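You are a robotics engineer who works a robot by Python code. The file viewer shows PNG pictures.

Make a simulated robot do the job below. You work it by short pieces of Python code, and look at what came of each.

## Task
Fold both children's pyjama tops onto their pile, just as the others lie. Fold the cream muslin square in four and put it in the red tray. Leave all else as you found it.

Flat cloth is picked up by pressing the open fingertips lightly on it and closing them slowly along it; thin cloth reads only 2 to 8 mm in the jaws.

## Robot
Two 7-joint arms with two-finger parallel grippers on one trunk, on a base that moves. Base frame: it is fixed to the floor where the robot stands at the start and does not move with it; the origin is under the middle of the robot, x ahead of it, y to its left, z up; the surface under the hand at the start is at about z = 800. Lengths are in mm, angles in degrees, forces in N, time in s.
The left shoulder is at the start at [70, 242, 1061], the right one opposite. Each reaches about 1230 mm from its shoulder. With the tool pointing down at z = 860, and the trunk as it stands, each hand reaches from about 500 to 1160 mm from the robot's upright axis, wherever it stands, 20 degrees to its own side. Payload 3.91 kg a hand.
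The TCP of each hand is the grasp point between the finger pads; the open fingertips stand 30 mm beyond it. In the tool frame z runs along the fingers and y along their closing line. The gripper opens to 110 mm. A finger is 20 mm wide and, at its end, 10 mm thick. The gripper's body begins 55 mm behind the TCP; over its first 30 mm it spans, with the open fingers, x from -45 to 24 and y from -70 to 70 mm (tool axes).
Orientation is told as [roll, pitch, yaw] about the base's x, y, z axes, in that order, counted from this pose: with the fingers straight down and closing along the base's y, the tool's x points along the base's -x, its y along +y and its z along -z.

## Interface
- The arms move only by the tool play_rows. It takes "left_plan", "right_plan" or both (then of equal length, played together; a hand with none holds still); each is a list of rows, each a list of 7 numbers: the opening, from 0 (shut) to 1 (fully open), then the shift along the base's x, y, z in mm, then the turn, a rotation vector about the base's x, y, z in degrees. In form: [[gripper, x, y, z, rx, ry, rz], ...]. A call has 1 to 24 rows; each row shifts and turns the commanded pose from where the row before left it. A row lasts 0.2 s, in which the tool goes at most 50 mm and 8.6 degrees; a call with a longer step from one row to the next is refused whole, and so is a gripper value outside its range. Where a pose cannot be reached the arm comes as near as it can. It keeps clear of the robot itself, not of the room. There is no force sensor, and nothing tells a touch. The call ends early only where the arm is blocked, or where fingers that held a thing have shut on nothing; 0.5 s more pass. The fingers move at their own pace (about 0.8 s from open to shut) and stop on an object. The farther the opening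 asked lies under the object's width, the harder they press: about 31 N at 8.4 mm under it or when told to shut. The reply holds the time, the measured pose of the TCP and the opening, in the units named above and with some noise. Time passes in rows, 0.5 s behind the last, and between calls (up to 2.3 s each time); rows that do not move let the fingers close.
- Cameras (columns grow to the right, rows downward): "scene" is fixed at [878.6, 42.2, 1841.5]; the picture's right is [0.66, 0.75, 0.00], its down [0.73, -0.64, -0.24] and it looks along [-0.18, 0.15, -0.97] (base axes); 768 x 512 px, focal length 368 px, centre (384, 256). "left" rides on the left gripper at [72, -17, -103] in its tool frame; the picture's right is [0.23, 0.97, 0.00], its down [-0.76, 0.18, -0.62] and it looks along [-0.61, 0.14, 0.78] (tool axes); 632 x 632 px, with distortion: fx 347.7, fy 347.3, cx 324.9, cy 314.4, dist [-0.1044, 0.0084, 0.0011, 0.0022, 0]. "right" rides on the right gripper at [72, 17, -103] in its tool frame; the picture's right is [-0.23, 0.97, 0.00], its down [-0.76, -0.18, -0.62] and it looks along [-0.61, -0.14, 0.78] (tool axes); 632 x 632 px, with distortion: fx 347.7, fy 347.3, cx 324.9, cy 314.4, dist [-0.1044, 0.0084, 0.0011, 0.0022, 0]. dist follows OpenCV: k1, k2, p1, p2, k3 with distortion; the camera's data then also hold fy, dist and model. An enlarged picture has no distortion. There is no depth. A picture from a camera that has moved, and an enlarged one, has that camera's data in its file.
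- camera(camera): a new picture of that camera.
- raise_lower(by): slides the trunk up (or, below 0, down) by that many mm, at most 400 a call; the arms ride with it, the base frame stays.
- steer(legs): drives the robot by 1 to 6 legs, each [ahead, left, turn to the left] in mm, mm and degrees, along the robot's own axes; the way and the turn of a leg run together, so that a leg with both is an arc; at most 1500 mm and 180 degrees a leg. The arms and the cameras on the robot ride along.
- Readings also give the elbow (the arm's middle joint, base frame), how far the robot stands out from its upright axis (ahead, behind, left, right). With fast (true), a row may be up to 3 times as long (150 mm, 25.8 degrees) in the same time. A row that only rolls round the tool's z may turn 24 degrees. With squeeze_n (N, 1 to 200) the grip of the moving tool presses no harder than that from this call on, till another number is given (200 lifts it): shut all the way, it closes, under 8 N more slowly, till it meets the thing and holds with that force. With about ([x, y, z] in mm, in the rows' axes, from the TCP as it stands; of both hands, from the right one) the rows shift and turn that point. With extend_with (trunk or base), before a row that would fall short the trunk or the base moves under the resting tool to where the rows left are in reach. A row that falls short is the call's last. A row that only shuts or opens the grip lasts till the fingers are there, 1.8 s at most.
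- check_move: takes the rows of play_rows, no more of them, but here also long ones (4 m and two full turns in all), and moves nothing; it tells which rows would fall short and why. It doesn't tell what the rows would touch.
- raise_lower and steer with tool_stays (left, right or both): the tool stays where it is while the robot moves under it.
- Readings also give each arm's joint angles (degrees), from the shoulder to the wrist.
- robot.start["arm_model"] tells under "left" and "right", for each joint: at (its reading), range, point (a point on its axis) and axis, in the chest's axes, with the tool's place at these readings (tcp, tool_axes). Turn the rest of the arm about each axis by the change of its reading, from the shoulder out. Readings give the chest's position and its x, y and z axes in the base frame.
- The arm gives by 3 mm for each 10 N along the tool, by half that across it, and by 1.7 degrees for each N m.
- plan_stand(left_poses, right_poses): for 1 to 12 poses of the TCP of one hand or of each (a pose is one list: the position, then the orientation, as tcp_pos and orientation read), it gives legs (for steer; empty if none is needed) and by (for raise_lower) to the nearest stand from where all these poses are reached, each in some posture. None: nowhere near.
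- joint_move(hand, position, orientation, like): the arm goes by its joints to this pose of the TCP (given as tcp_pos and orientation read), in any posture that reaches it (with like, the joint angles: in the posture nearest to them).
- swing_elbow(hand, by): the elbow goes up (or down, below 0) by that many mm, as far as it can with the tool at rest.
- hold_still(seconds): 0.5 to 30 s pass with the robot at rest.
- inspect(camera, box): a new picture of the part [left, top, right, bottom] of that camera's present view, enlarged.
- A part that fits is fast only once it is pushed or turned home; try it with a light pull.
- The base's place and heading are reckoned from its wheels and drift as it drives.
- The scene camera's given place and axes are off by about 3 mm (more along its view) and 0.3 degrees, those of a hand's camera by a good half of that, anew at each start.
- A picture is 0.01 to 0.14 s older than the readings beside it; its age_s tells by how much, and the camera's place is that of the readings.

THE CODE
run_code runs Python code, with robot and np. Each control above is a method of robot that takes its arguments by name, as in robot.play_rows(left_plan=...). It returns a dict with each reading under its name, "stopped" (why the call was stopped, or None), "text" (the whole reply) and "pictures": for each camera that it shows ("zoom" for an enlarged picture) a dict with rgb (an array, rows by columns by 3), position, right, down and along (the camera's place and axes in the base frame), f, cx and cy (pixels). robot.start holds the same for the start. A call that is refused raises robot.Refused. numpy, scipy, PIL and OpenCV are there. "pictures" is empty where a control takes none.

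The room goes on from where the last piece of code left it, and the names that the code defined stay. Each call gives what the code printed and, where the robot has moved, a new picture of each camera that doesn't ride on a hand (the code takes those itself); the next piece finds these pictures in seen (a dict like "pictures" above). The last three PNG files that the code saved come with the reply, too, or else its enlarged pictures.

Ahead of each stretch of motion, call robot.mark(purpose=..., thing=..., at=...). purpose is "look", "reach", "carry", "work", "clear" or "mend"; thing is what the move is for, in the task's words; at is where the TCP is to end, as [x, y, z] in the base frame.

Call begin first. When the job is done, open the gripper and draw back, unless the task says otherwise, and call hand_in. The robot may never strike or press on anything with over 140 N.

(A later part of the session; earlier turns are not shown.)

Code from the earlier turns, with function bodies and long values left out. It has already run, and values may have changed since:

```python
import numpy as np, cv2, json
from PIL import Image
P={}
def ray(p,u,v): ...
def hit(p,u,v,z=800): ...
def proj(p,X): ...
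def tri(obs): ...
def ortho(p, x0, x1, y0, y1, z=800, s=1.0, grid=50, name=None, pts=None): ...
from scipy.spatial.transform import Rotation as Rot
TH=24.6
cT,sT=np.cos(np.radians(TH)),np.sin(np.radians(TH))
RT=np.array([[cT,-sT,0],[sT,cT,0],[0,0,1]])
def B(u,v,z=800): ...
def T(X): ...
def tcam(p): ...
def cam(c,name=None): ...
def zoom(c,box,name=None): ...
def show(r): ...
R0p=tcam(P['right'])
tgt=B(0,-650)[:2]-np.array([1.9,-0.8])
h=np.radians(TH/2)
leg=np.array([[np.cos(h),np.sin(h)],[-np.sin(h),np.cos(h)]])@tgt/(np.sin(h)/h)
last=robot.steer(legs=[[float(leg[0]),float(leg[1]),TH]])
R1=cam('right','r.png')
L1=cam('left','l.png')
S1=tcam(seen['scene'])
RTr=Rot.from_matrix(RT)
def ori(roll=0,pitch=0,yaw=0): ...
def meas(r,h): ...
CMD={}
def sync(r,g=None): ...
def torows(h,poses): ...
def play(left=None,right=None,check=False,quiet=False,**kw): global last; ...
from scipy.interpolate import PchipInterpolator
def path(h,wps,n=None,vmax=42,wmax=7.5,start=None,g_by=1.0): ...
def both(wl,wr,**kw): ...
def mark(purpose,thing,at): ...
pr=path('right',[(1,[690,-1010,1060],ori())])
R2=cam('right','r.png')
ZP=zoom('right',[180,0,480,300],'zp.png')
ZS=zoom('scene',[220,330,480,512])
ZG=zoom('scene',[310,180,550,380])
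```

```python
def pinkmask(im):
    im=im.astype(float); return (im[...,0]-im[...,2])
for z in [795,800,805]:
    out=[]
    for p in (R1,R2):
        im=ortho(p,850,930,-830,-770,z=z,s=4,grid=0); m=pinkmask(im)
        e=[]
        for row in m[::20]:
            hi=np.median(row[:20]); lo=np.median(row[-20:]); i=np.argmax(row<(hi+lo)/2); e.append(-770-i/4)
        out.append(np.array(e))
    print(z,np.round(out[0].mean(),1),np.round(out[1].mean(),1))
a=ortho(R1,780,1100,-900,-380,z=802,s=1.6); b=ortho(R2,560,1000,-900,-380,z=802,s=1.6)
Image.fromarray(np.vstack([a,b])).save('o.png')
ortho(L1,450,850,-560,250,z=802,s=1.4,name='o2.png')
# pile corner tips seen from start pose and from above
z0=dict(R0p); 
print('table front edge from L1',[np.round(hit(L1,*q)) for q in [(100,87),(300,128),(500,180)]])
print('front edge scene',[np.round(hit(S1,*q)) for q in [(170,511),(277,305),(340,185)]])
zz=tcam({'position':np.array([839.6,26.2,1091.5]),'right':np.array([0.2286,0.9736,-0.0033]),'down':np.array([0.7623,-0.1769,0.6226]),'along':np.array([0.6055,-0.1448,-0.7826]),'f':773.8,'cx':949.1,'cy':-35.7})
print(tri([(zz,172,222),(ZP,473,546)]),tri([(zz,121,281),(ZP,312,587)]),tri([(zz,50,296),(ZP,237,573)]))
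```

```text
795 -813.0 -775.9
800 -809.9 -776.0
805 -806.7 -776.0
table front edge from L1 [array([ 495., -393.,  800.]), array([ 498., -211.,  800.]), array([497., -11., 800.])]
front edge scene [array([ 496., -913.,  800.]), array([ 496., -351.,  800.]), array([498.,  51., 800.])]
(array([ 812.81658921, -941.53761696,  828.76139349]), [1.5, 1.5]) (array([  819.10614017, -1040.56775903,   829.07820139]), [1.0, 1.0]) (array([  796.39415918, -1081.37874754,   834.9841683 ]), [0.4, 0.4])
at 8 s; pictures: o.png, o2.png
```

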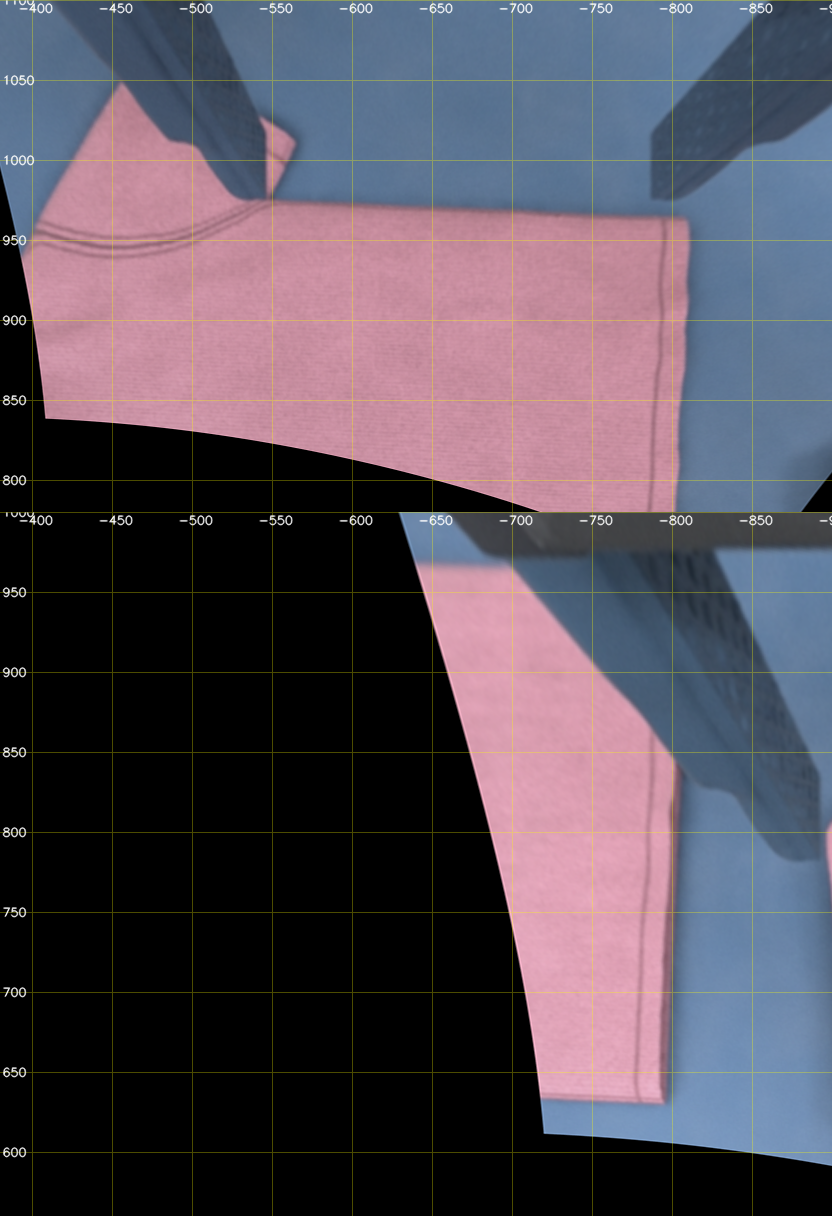

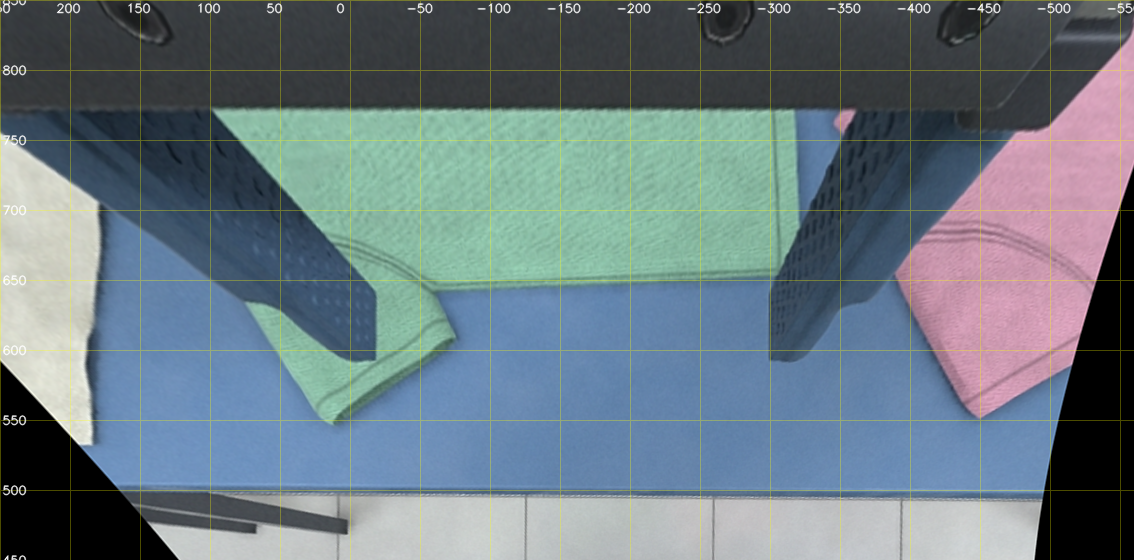

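```python
rr=robot.camera(camera='right'); print(rr['text'])
ZT=800.
def hand(yaw,tilt=0,taxis=(0,1,0)):
    # yaw about z, then tilt about a level axis (tilt<0 about +v: fingers point to +u)
    a=np.array(taxis,float); a/=np.linalg.norm(a)
    return Rot.from_rotvec(a*tilt,degrees=True)*ori(0,0,yaw)
def tcp(tip,R): return np.array(tip,float)+R.apply([0,0,30.])
def W(g,tip,R): return (g,tcp(tip,R),R)
def chk(left=None,right=None):
    r=robot.check_move(**{h+'_plan':torows(h,v) for h,v in (('left',left),('right',right)) if v}); print(r['text']); return r
for yl,yr in [(-90,90),(90,-90)]:
  for tl in (45,30):
    print('---',yl,yr,tl)
    chk(left=[W(.3,[1032,-485,840],hand(yl)),W(.3,[1032,-485,800],hand(yl)),W(0,[780,-475,825],hand(yl,-45)),W(.3,[580,-465,800],hand(yl)),W(0,[840,-470,830],hand(yl,tl))],
        right=[W(.3,[938,-785,840],hand(yr)),W(.3,[938,-785,800],hand(yr)),W(0,[845,-785,820],hand(yr,-45)),W(.3,[655,-775,800],hand(yr)),W(0,[750,-780,820],hand(yr,tl))])
```

```text
taken
--- -90 90 45
every row is in reach
--- -90 90 30
every row is in reach
--- 90 -90 45
every row is in reach
--- 90 -90 30
every row is in reach
at 8 s; pictures: scene
```

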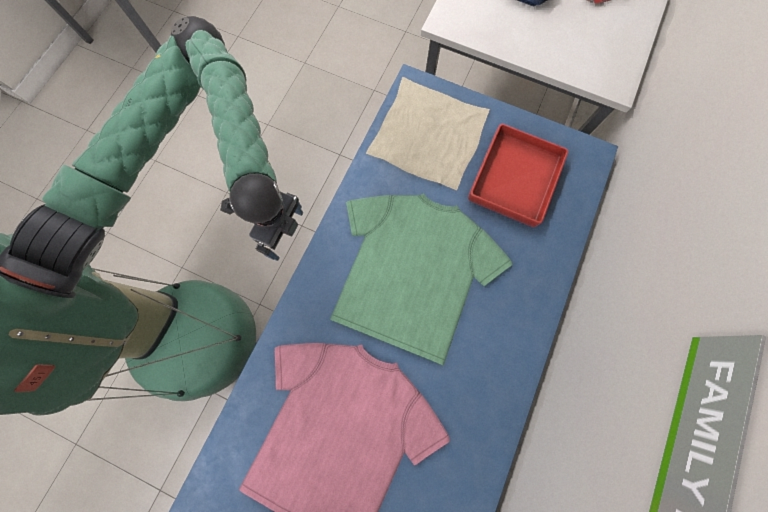

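```python
G0=36/110
HL,HR=hand(-90),hand(90)
mv=both([W(.6,[850,-400,930],hand(-55)),W(G0,[1032,-484,835],HL)],[W(.6,[850,-860,930],hand(60)),W(G0,[937,-783,835],HR)])
play(**mv,check=True)
mark('reach','pink pyjama top: far sleeve and hem corner',[1032,-484,830])
play(**mv)
print({h:np.round(CMD[h]['p'],1) for h in CMD})
L3=cam('left','l.png'); R3=cam('right','r.png')
a=ortho(L3,940,1120,-600,-400,z=804,s=3,grid=20); b=ortho(R3,850,1030,-860,-660,z=804,s=3,grid=20)
Image.fromarray(np.hstack([a,b])).save('o.png')
```

```text
left 17 max step 41.2 6.6
right 17 max step 30.8 5.9
every row is in reach
left [1030.8 -484.6  866.8] [0.2, 0.0, -90.0] open 34.7 J [101.3, 21.1, -113.6, 57.7, 109.1, -78.8, -57.2] elb [ 583. -247. 1148.]
right [ 934.9 -784.3  866.8] [0.2, 0.0, 89.9] open 37.1 J [88.7, 29.5, -86.9, 77.6, 88.0, -91.8, -42.1] elb [  560. -1129.  1052.]
t 12.4 stopped None base [   1.6 -648.9] 24.6 chest 1060.4
{'left': array([1032., -484.,  865.]), 'right': array([ 937., -783.,  865.])}
at 12 s; pictures: scene, l.png, r.png, o.png
```

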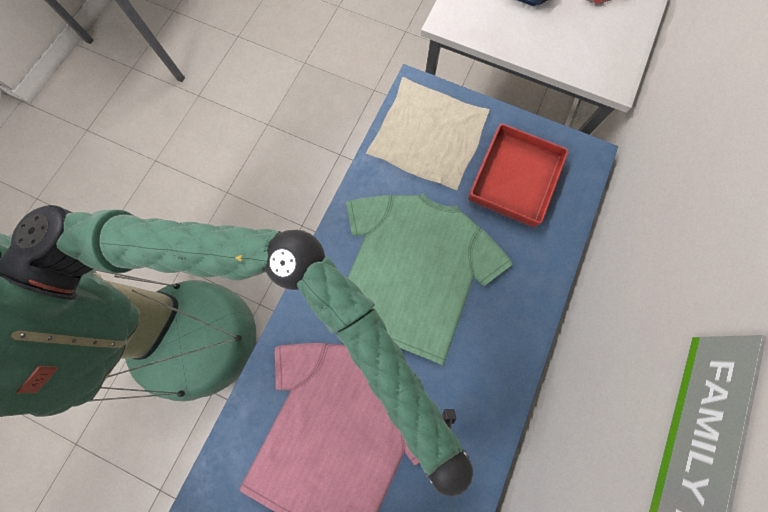

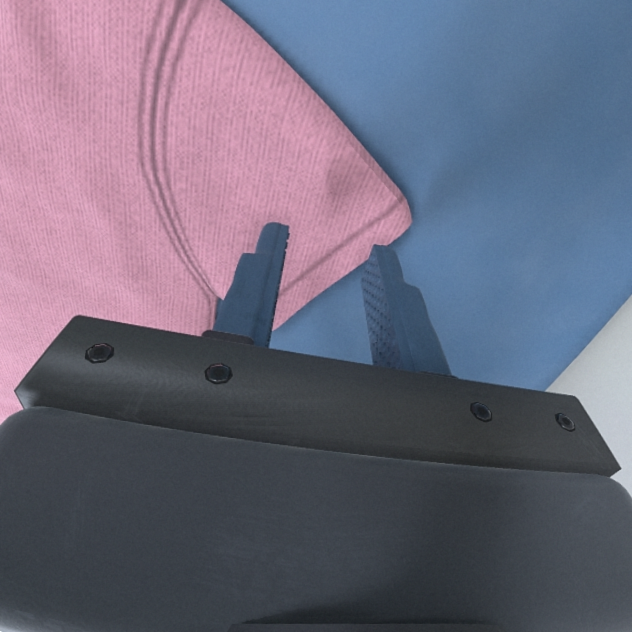

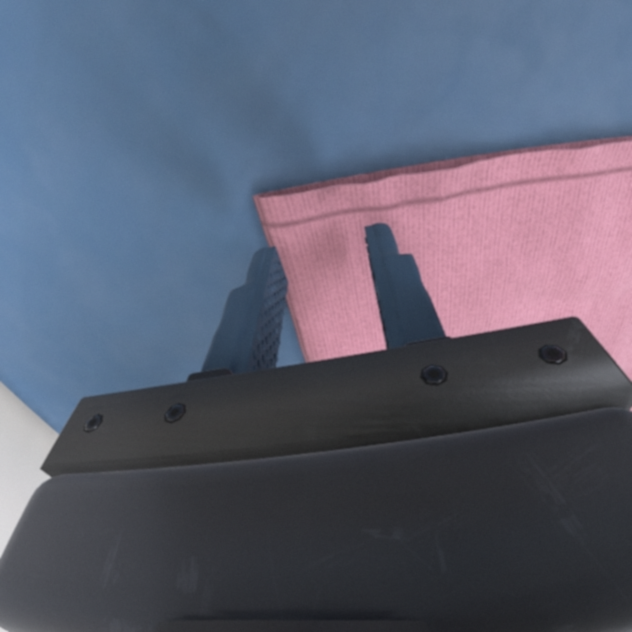

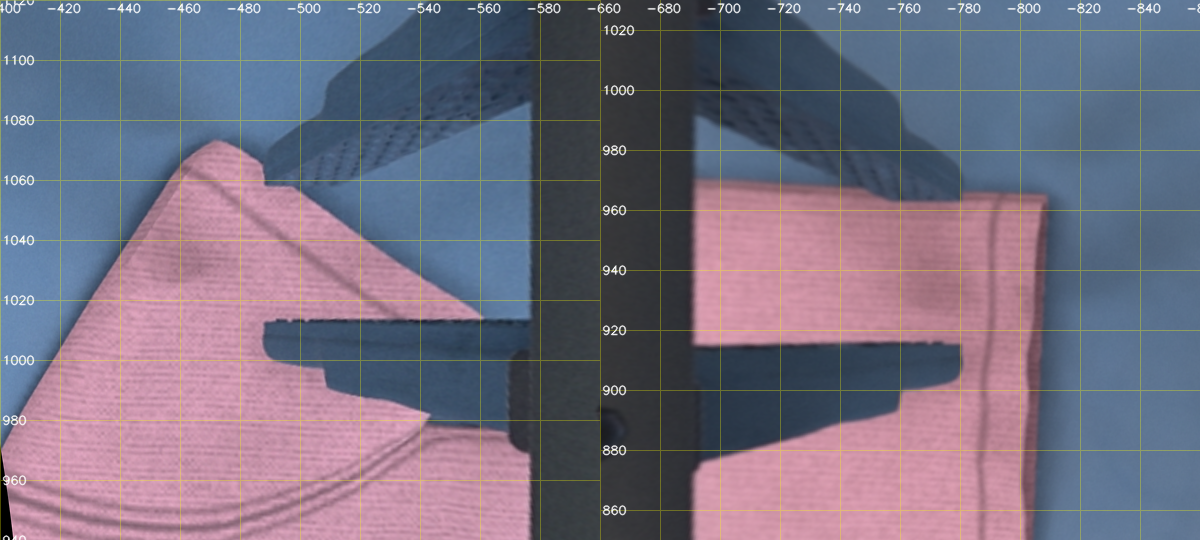

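```python
print(tri([(R3,255,194),(R1,174,257)]))
for h in CMD: CMD[h]['p']=meas(last,h)[0]
def err():
    print({h:np.round(meas(last,h)[0]-CMD[h]['p'],1) for h in CMD})
mv=both([W(G0,[1034,-478,800],HL)],[W(G0,[938,-784,800],HR)],vmax=14)
play(**mv); err()
L4=cam('left','l.png'); R4=cam('right','r.png')
```

```text
(array([ 964.60229866, -808.17627515,  800.02204567]), [0.2, 0.2])
left [1033.6 -477.7  832.4] [0.1, -0.1, -90.1] open 34.7 J [99.3, 20.8, -114.5, 56.4, 109.1, -76.9, -58.3] elb [ 587. -249. 1130.]
right [ 938.1 -783.7  832.2] [0.1, -0.1, 89.9] open 36.0 J [86.5, 29.1, -87.2, 76.6, 86.4, -89.9, -42.7] elb [  561. -1126.  1033.]
t 14.0 stopped None base [   1.6 -648.9] 24.6 chest 1060.3
{'left': array([-0.4,  0.3,  2.4]), 'right': array([0.1, 0.3, 2.2])}
at 14 s; pictures: scene, l.png, r.png
```

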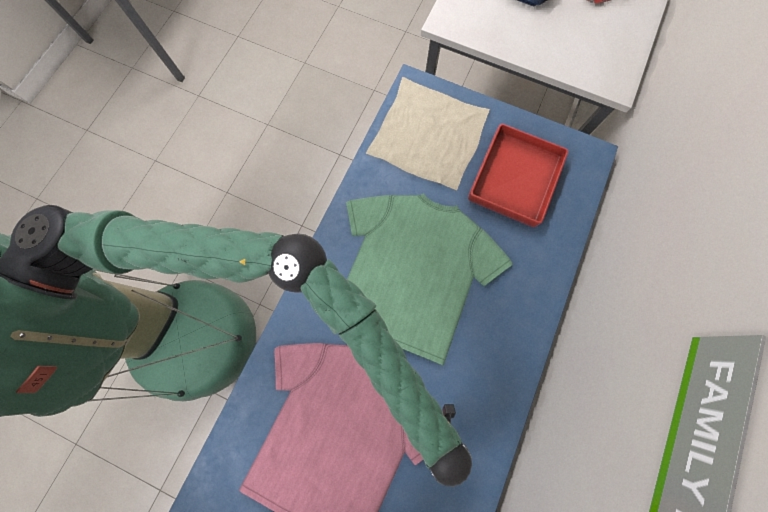

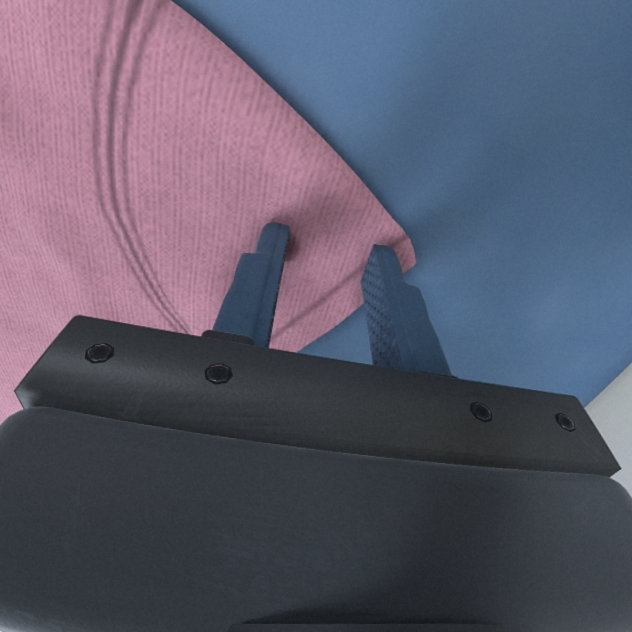

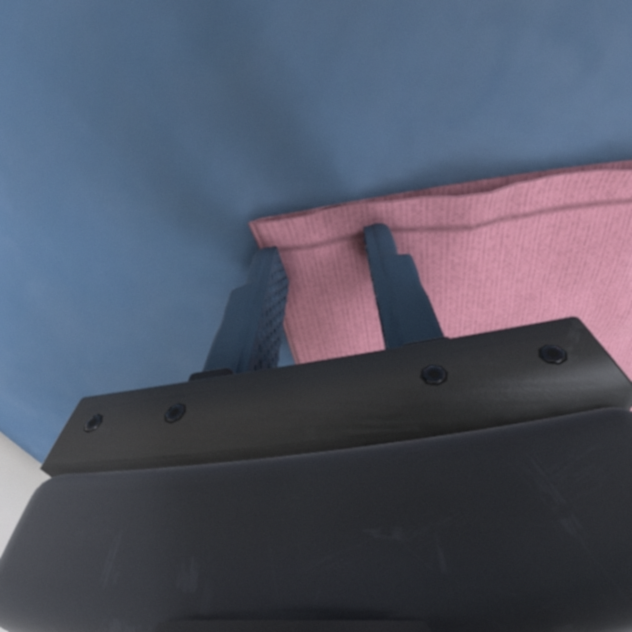

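```python
def pinch(h,shift,n=6,lift=0):
    g,p,R=CMD[h]['g'],CMD[h]['p'],CMD[h]['R']; shift=np.array(shift,float)
    out=[(g*(1-k/n),p+shift*k/n,R) for k in range(1,n+1)]
    return out+[out[-1]]
play(left=pinch('left',[-15,0,0]),right=pinch('right',[-15,0,0])); err()
L5=cam('left'); R5=cam('right')
a=zoom('left',[200,130,450,380]); b=zoom('right',[200,130,450,380])
Image.fromarray(np.hstack([L5['rgb'],R5['rgb']])).save('lr.png'); Image.fromarray(np.hstack([a['rgb'],b['rgb']])).save('z.png')
```

```text
left [1019.2 -477.2  832.4] [0.4, -0.1, -89.9] open 3.1 J [100.0, 22.6, -114.5, 60.5, 108.1, -76.2, -55.9] elb [ 581. -233. 1135.]
right [ 924.3 -782.7  832.3] [0.1, 0.0, 89.9] open 7.1 J [86.3, 30.1, -87.0, 79.3, 86.2, -90.1, -41.0] elb [  556. -1135.  1031.]
t 15.6 stopped None base [   1.6 -648.9] 24.6 chest 1060.2
{'left': array([0.2, 0.8, 2.4]), 'right': array([1.3, 1.3, 2.3])}
at 16 s; pictures: scene, lr.png, z.png
```

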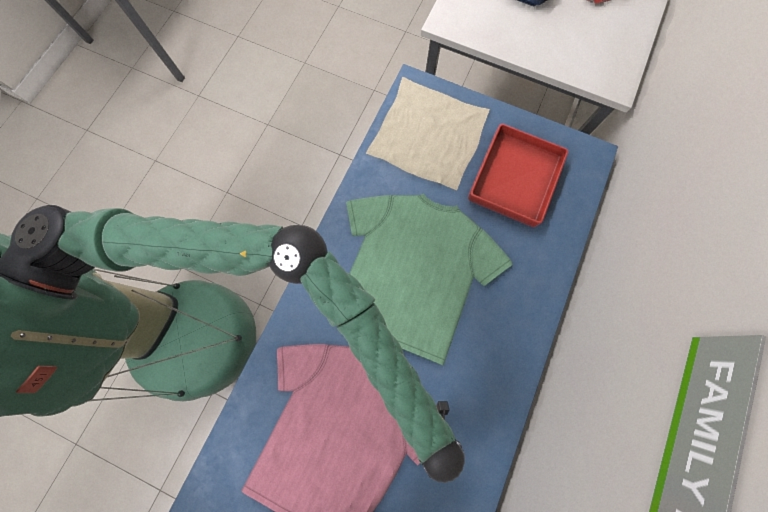

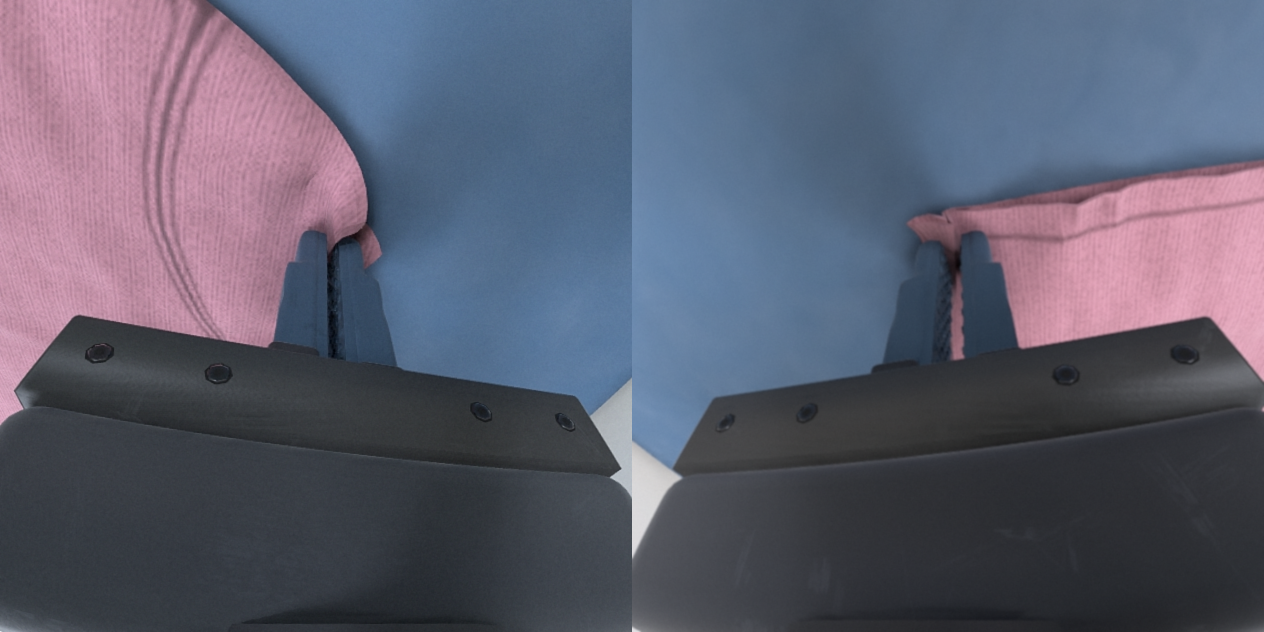

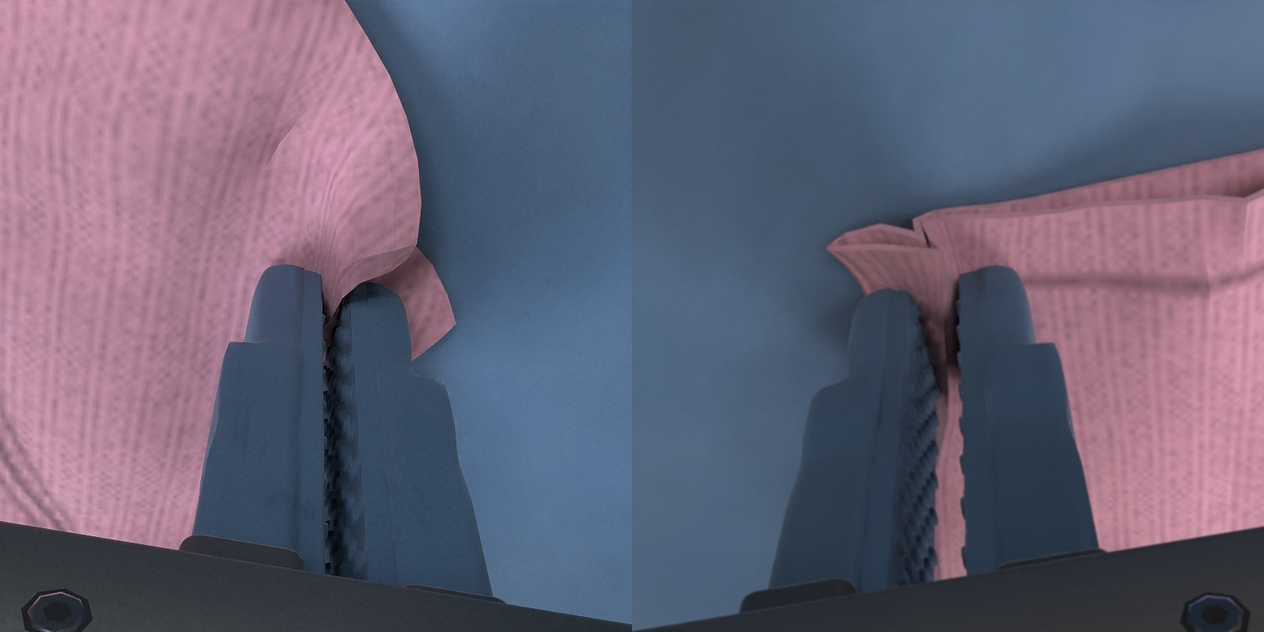

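```python
def tip(h): return CMD[h]['p']-CMD[h]['R'].apply([0,0,30.])
def arc(h,end,peak,tilt,n,taxis=(0,1,0),dyaw=0,tp=1.0):
    p0=tip(h); R0=CMD[h]['R']; end=np.array(end,float); a=np.array(taxis,float); a/=np.linalg.norm(a)
    k=np.arange(n)+0.5; w=np.minimum(1,np.minimum(k/2.0,(n-k)/2.0)); w=np.cumsum(w)/w.sum()
    out=[]
    for s in w:
        ph=np.pi*s; f=0.5*(1-np.cos(ph))*0.6+0.4*s
        p=p0+(end-p0)*f; p[2]+=peak*np.sin(ph)
        R=Rot.from_rotvec(a*tilt*s**tp,degrees=True)*ori(0,0,dyaw*s)*R0
        out.append(W(CMD[h]['g'],p,R))
    return out
ZS2=zoom('scene',[220,330,480,512]); ortho(ZS2,500,1150,-900,-330,z=802,s=1.3,name='o_before.png')
mv=dict(left=arc('left',[790,-469,822],70,-45,14),right=arc('right',[850,-780,820],24,-45,14))
play(**mv,check=True)
mark('work','pink pyjama top: fold far side in',[770,-469,843])
play(**mv); err()
def look(name='lr.png'):
    global Lc,Rc
    Lc=cam('left'); Rc=cam('right'); Image.fromarray(np.hstack([Lc['rgb'],Rc['rgb']])).save(name)
def top(box=[220,330,480,512],ext=(500,1150,-900,-330),z=804,s=1.4,name='o.png'):
    global ZSc
    ZSc=zoom('scene',box); return ortho(ZSc,*ext,z=z,s=s,name=name)
look(); top();
```

```text
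left 14 max step 27.6 3.8
right 14 max step 10.4 3.8
every row is in reach
left [ 769.4 -468.4  843.4] [45.0, -0.2, -90.0] open 3.1 J [111.3, 45.7, -124.9, 123.2, 41.4, -61.2, 6.6] elb [ 454.  -44. 1186.]
right [ 829.6 -779.1  841. ] [-44.9, 0.1, 90.0] open 3.7 J [84.7, 43.2, -92.3, 114.0, 39.5, -73.9, -10.9] elb [  489. -1238.  1020.]
t 19.4 stopped None base [   1.6 -648.9] 24.6 chest 1060.3
{'left': array([0.7, 0.6, 0.2]), 'right': array([ 0.8,  0.9, -0.2])}
at 19 s; pictures: scene, o_before.png, lr.png, o.png
```

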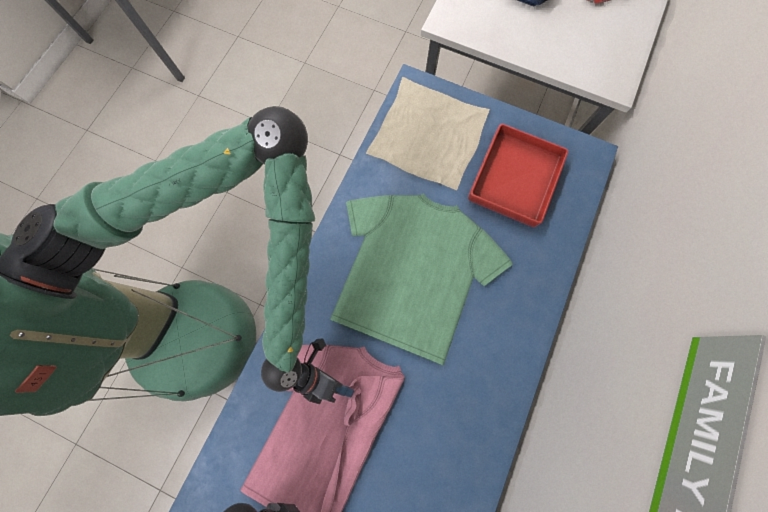

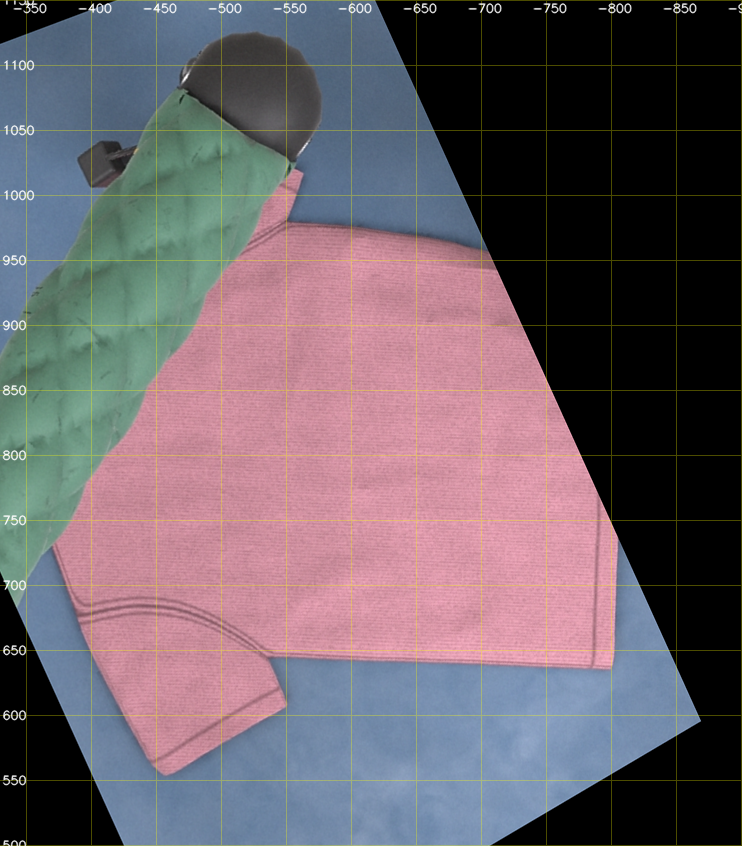

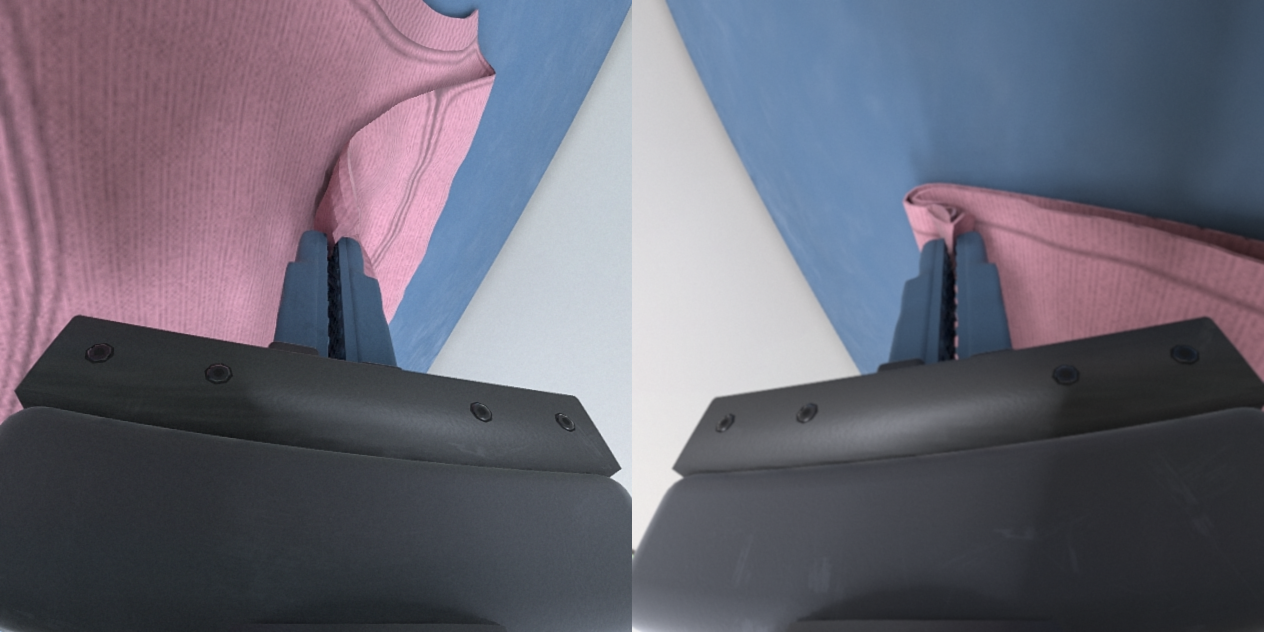

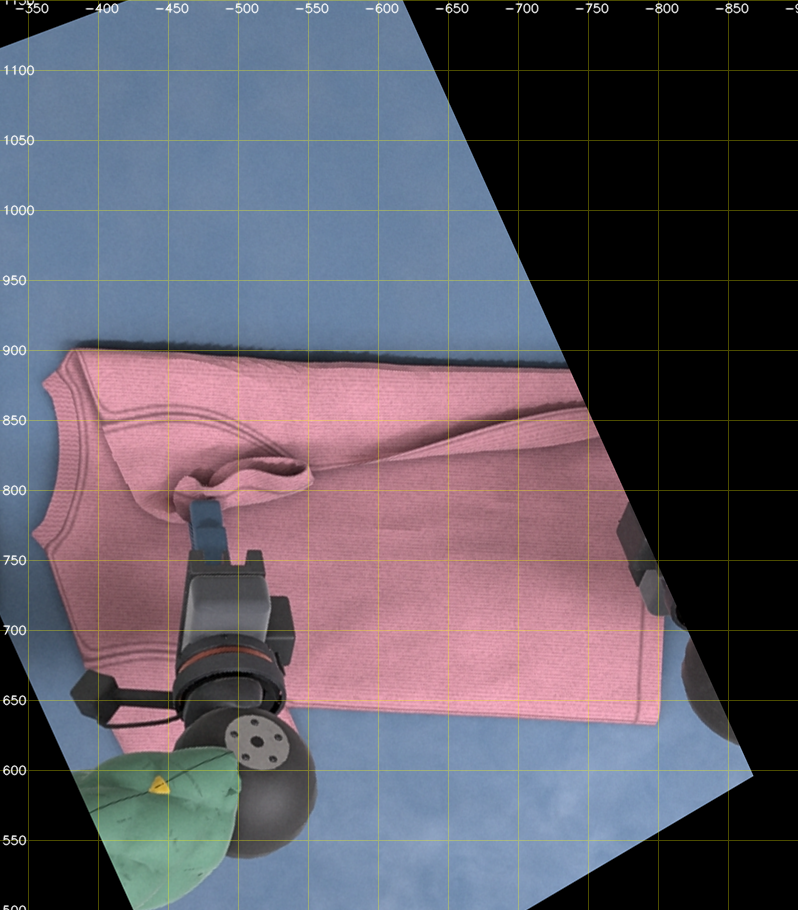

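```python
def rel(h,d,g=None,R=None):
    return (CMD[h]['g'] if g is None else g, CMD[h]['p']+np.array(d,float), CMD[h]['R'] if R is None else R)
def chain(h,*segs):
    out=[]; st=(CMD[h]['g'],CMD[h]['p'],CMD[h]['R'])
    for wps,n in segs:
        out+=path(h,wps,n=n,start=st); st=out[-1]
    return out
play(left=path('left',[rel('left',[12,0,-2])],n=3),right=path('right',[rel('right',[12,0,-1])],n=3),quiet=True)
mark('clear','pink pyjama top',[690,-465,900])
mv={}
for h,end in (('left',[690,-465,880]),('right',[720,-778,880])):
    o=rel(h,[0,0,2],g=0.25); o2=rel(h,[-25,0,10],g=G0)
    mv[h]=[rel(h,[0,0,1],g=0.12),o,o]+path(h,[o2,W(G0,end,hand(-90 if h=='left' else 90,-20))],n=7,start=o)
play(**mv); look(); top();
```

```text
left [ 680.  -464.4  908.3] [20.1, -0.4, -90.1] open 36.0 J [121.3, 48.2, -122.8, 126.5, 80.7, -65.6, -11.6] elb [ 412.  -27. 1244.]
right [ 710.2 -776.6  908.3] [-20.2, 0.0, 90.0] open 35.4 J [90.5, 45.2, -86.8, 121.3, 72.0, -87.7, -14.0] elb [  478. -1252.  1067.]
t 22.9 stopped None base [   1.6 -648.9] 24.6 chest 1061.1
at 23 s; pictures: scene, lr.png, o.png
```

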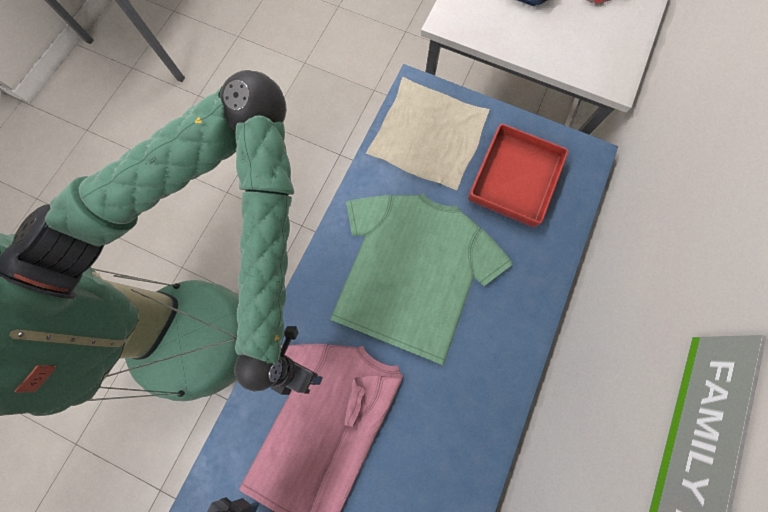

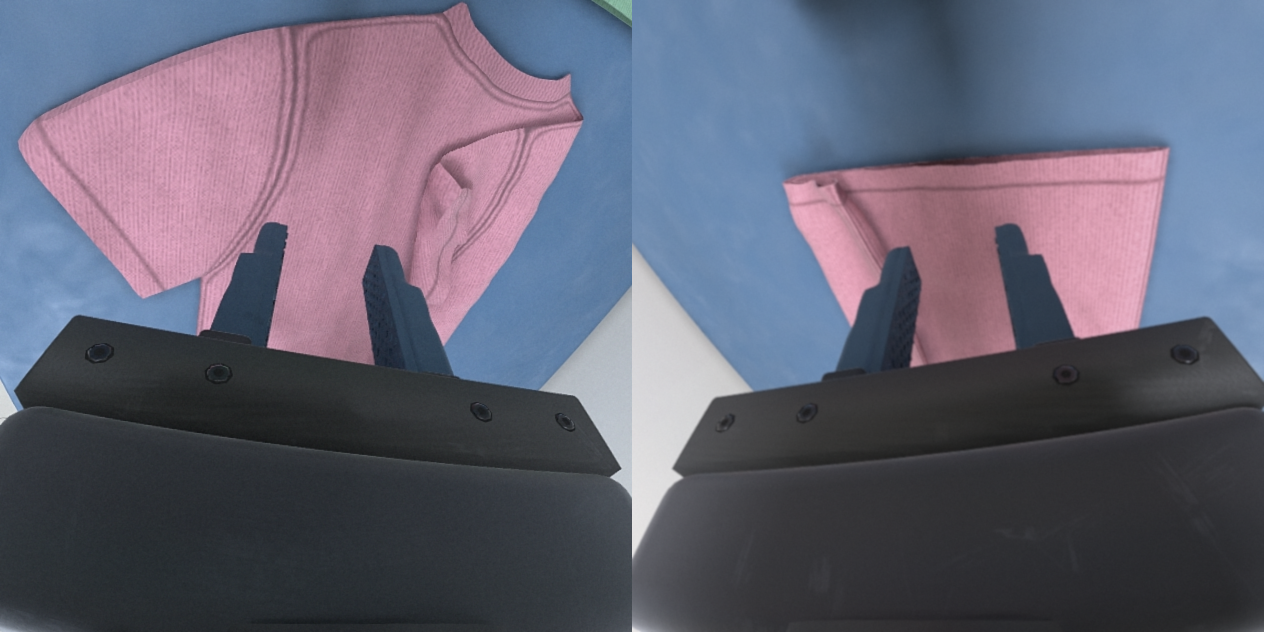

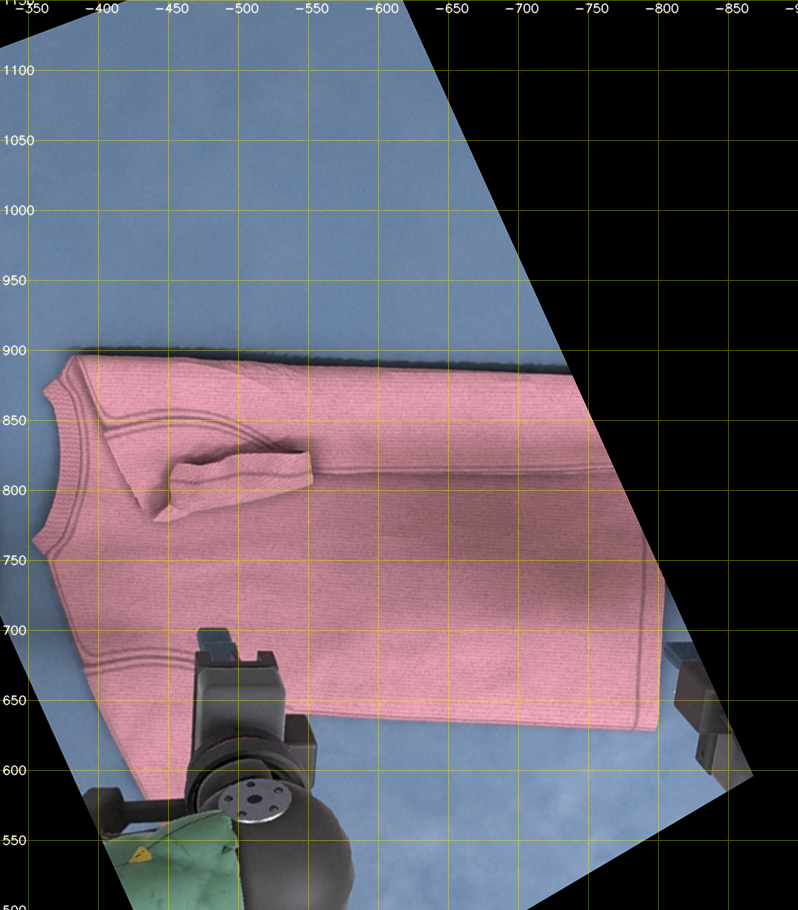

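```python
a=zoom('left',[370,90,600,320]); b=zoom('right',[130,120,330,320])
Image.fromarray(np.hstack([a['rgb'],b['rgb']])).save('z.png')
a=ortho(Lc,530,930,-600,-330,z=804,s=2,grid=50); b=ortho(Rc,530,930,-850,-600,z=804,s=2,grid=50)
Image.fromarray(np.hstack([a,b])).save('o.png')
zs=zoom('scene',[320,350,420,450],'zs.png')
```

```text
at 23 s; pictures: z.png, o.png, zs.png
```

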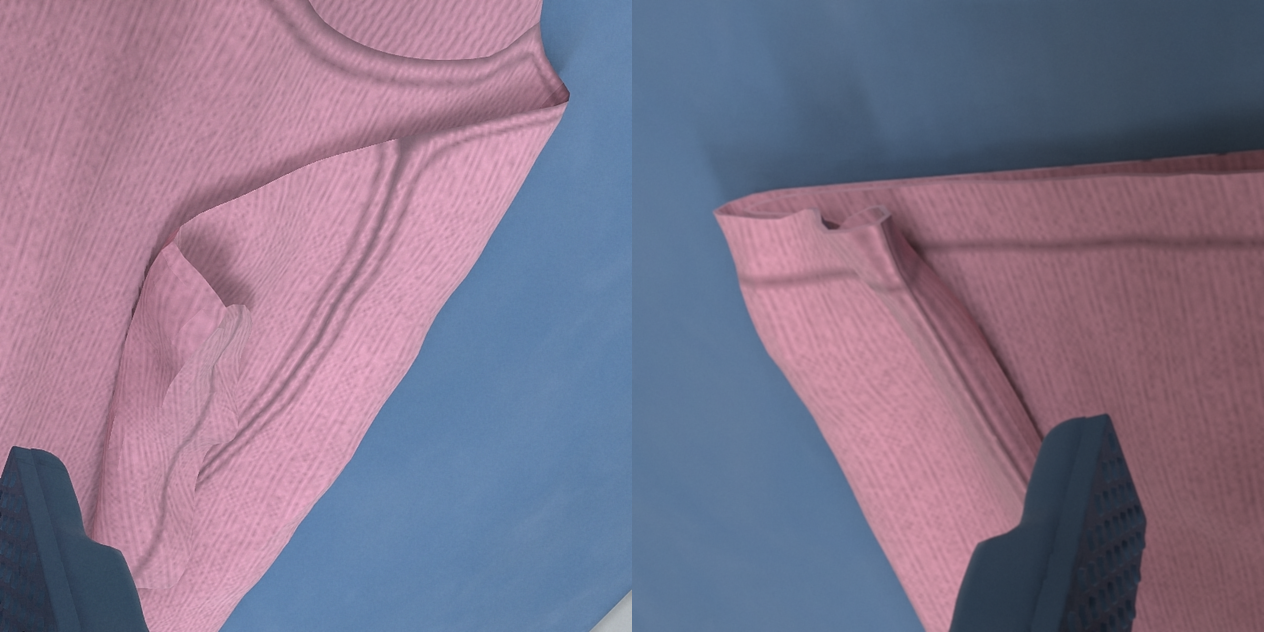

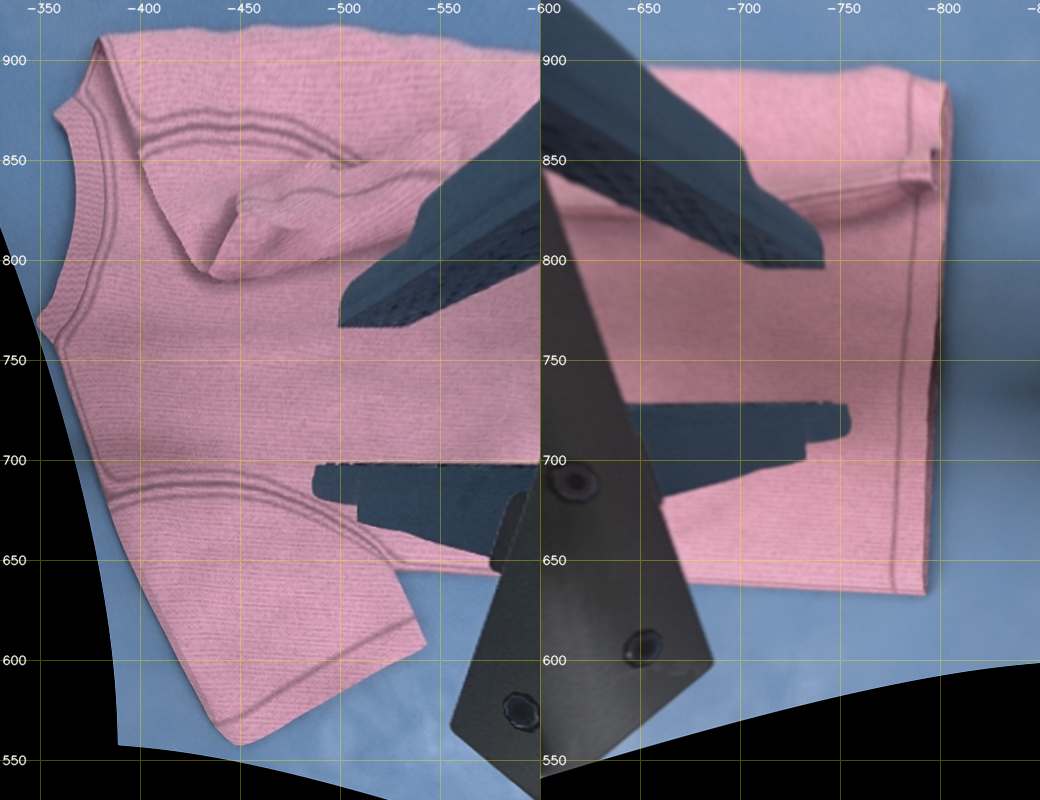

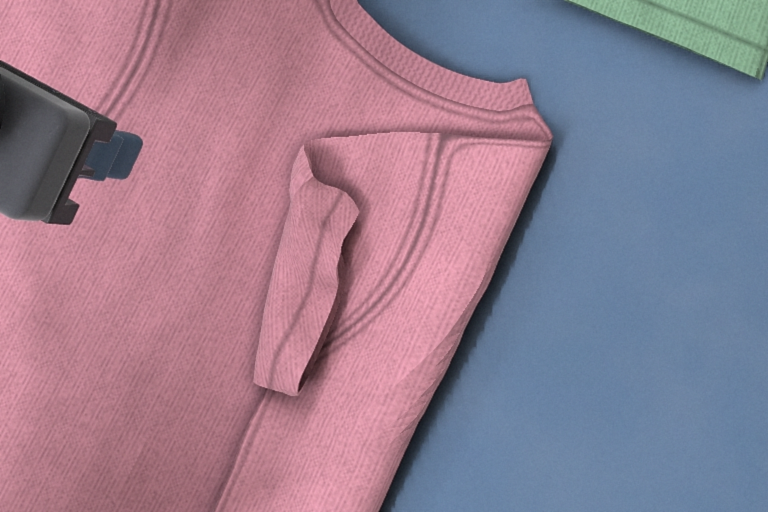

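```python
G1=30/110
def pinch(h,shift,n=5):
    g,p,R=CMD[h]['g'],CMD[h]['p'],CMD[h]['R']; shift=np.array(shift,float)
    out=[(g*(1-max(0,k-0.6)/(n-0.6)) if k>1 else g,p+shift*min(1,k/n),R) for k in range(1,n+1)]
    out[0]=(g,p+shift*0.6/n,R)
    return out+[out[-1]]
mv=both([W(G1,[590,-455,835],HL),W(G1,[583,-453,812],HL)],[W(G1,[657,-771,835],HR),W(G1,[653,-770,812],HR)],vmax=32)
mv['left']+=[W(G1,[583,-453,804],HL),W(G1,[583,-453,800],HL)]; mv['right']+=[W(G1,[653,-770,804],HR),W(G1,[653,-770,800],HR)]
play(**mv,check=True)
mark('reach','pink pyjama top: near sleeve and hem corner',[583,-453,830])
play(**mv); err(); look('lr0.png')
```

```text
left 8 max step 30.3 7.1
right 8 max step 26.9 6.5
every row is in reach
left [ 582.8 -452.7  832.4] [0.1, -0.1, -90.1] open 29.9 J [117.3, 49.8, -126.0, 130.5, 93.7, -67.8, -15.3] elb [ 414.  -16. 1212.]
right [ 653.1 -768.9  832.1] [-0.2, 0.1, 90.0] open 30.3 J [85.4, 44.0, -88.5, 119.8, 85.7, -90.1, -14.3] elb [  484. -1243.  1029.]
t 25.0 stopped None base [   1.6 -648.9] 24.6 chest 1060.4
{'left': array([-0.2,  0.3,  2.4]), 'right': array([0.1, 1.1, 2.1])}
at 25 s; pictures: scene, lr0.png
```

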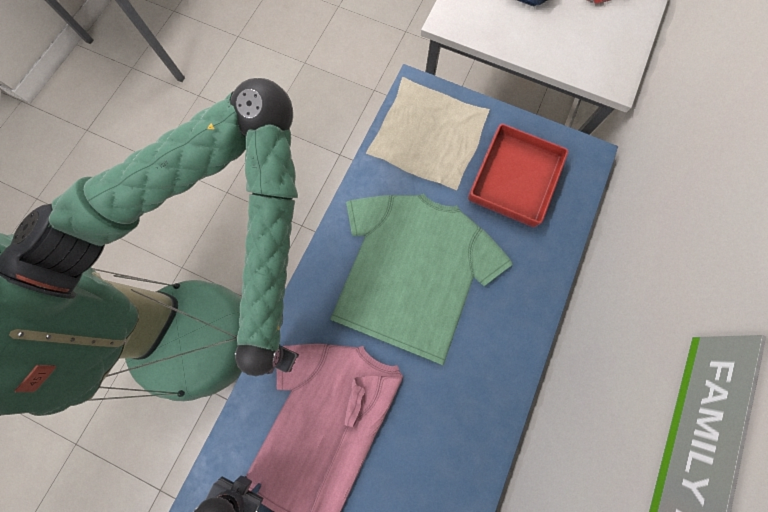

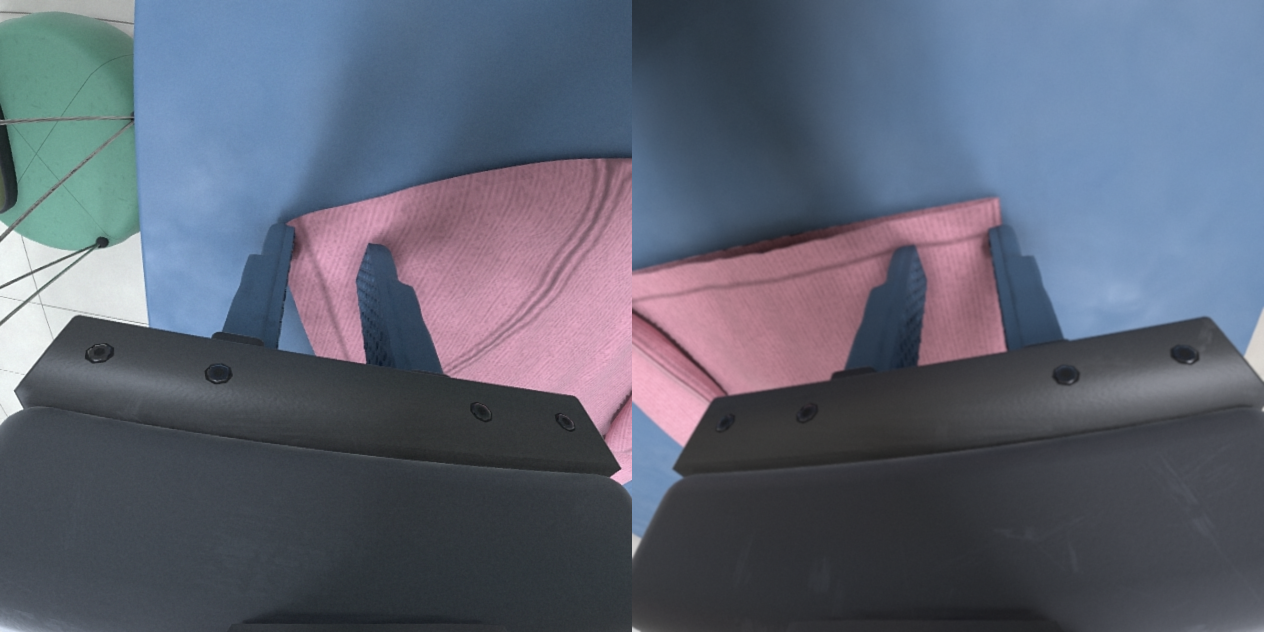

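```python
print({h:(round(CMD[h]['g'],3),np.round(CMD[h]['p'],1)) for h in CMD}, last['t'])
play(left=pinch('left',[13,0,0]),right=pinch('right',[13,0,0])); err()
def tips(name='z.png'):
    a=zoom('left',[200,130,450,380]); b=zoom('right',[200,130,450,380])
    Image.fromarray(np.hstack([a['rgb'],b['rgb']])).save(name)
tips(); top();
```

```text
{'left': (0.273, array([ 583., -453.,  830.])), 'right': (0.273, array([ 653., -770.,  830.]))} 25.0
left [ 595.4 -452.6  832.4] [-0.2, -0.3, -90.2] open 3.7 J [116.7, 49.5, -125.5, 128.7, 94.6, -67.9, -17.0] elb [ 418.  -17. 1210.]
right [ 666.5 -769.3  832.2] [-0.1, 0.1, 90.0] open 3.7 J [85.4, 43.5, -88.3, 118.0, 85.7, -90.1, -15.7] elb [  488. -1241.  1028.]
t 26.7 stopped None base [   1.6 -648.9] 24.6 chest 1060.2
{'left': array([-0.6,  0.4,  2.4]), 'right': array([0.5, 0.7, 2.2])}
at 27 s; pictures: scene, z.png, o.png
```

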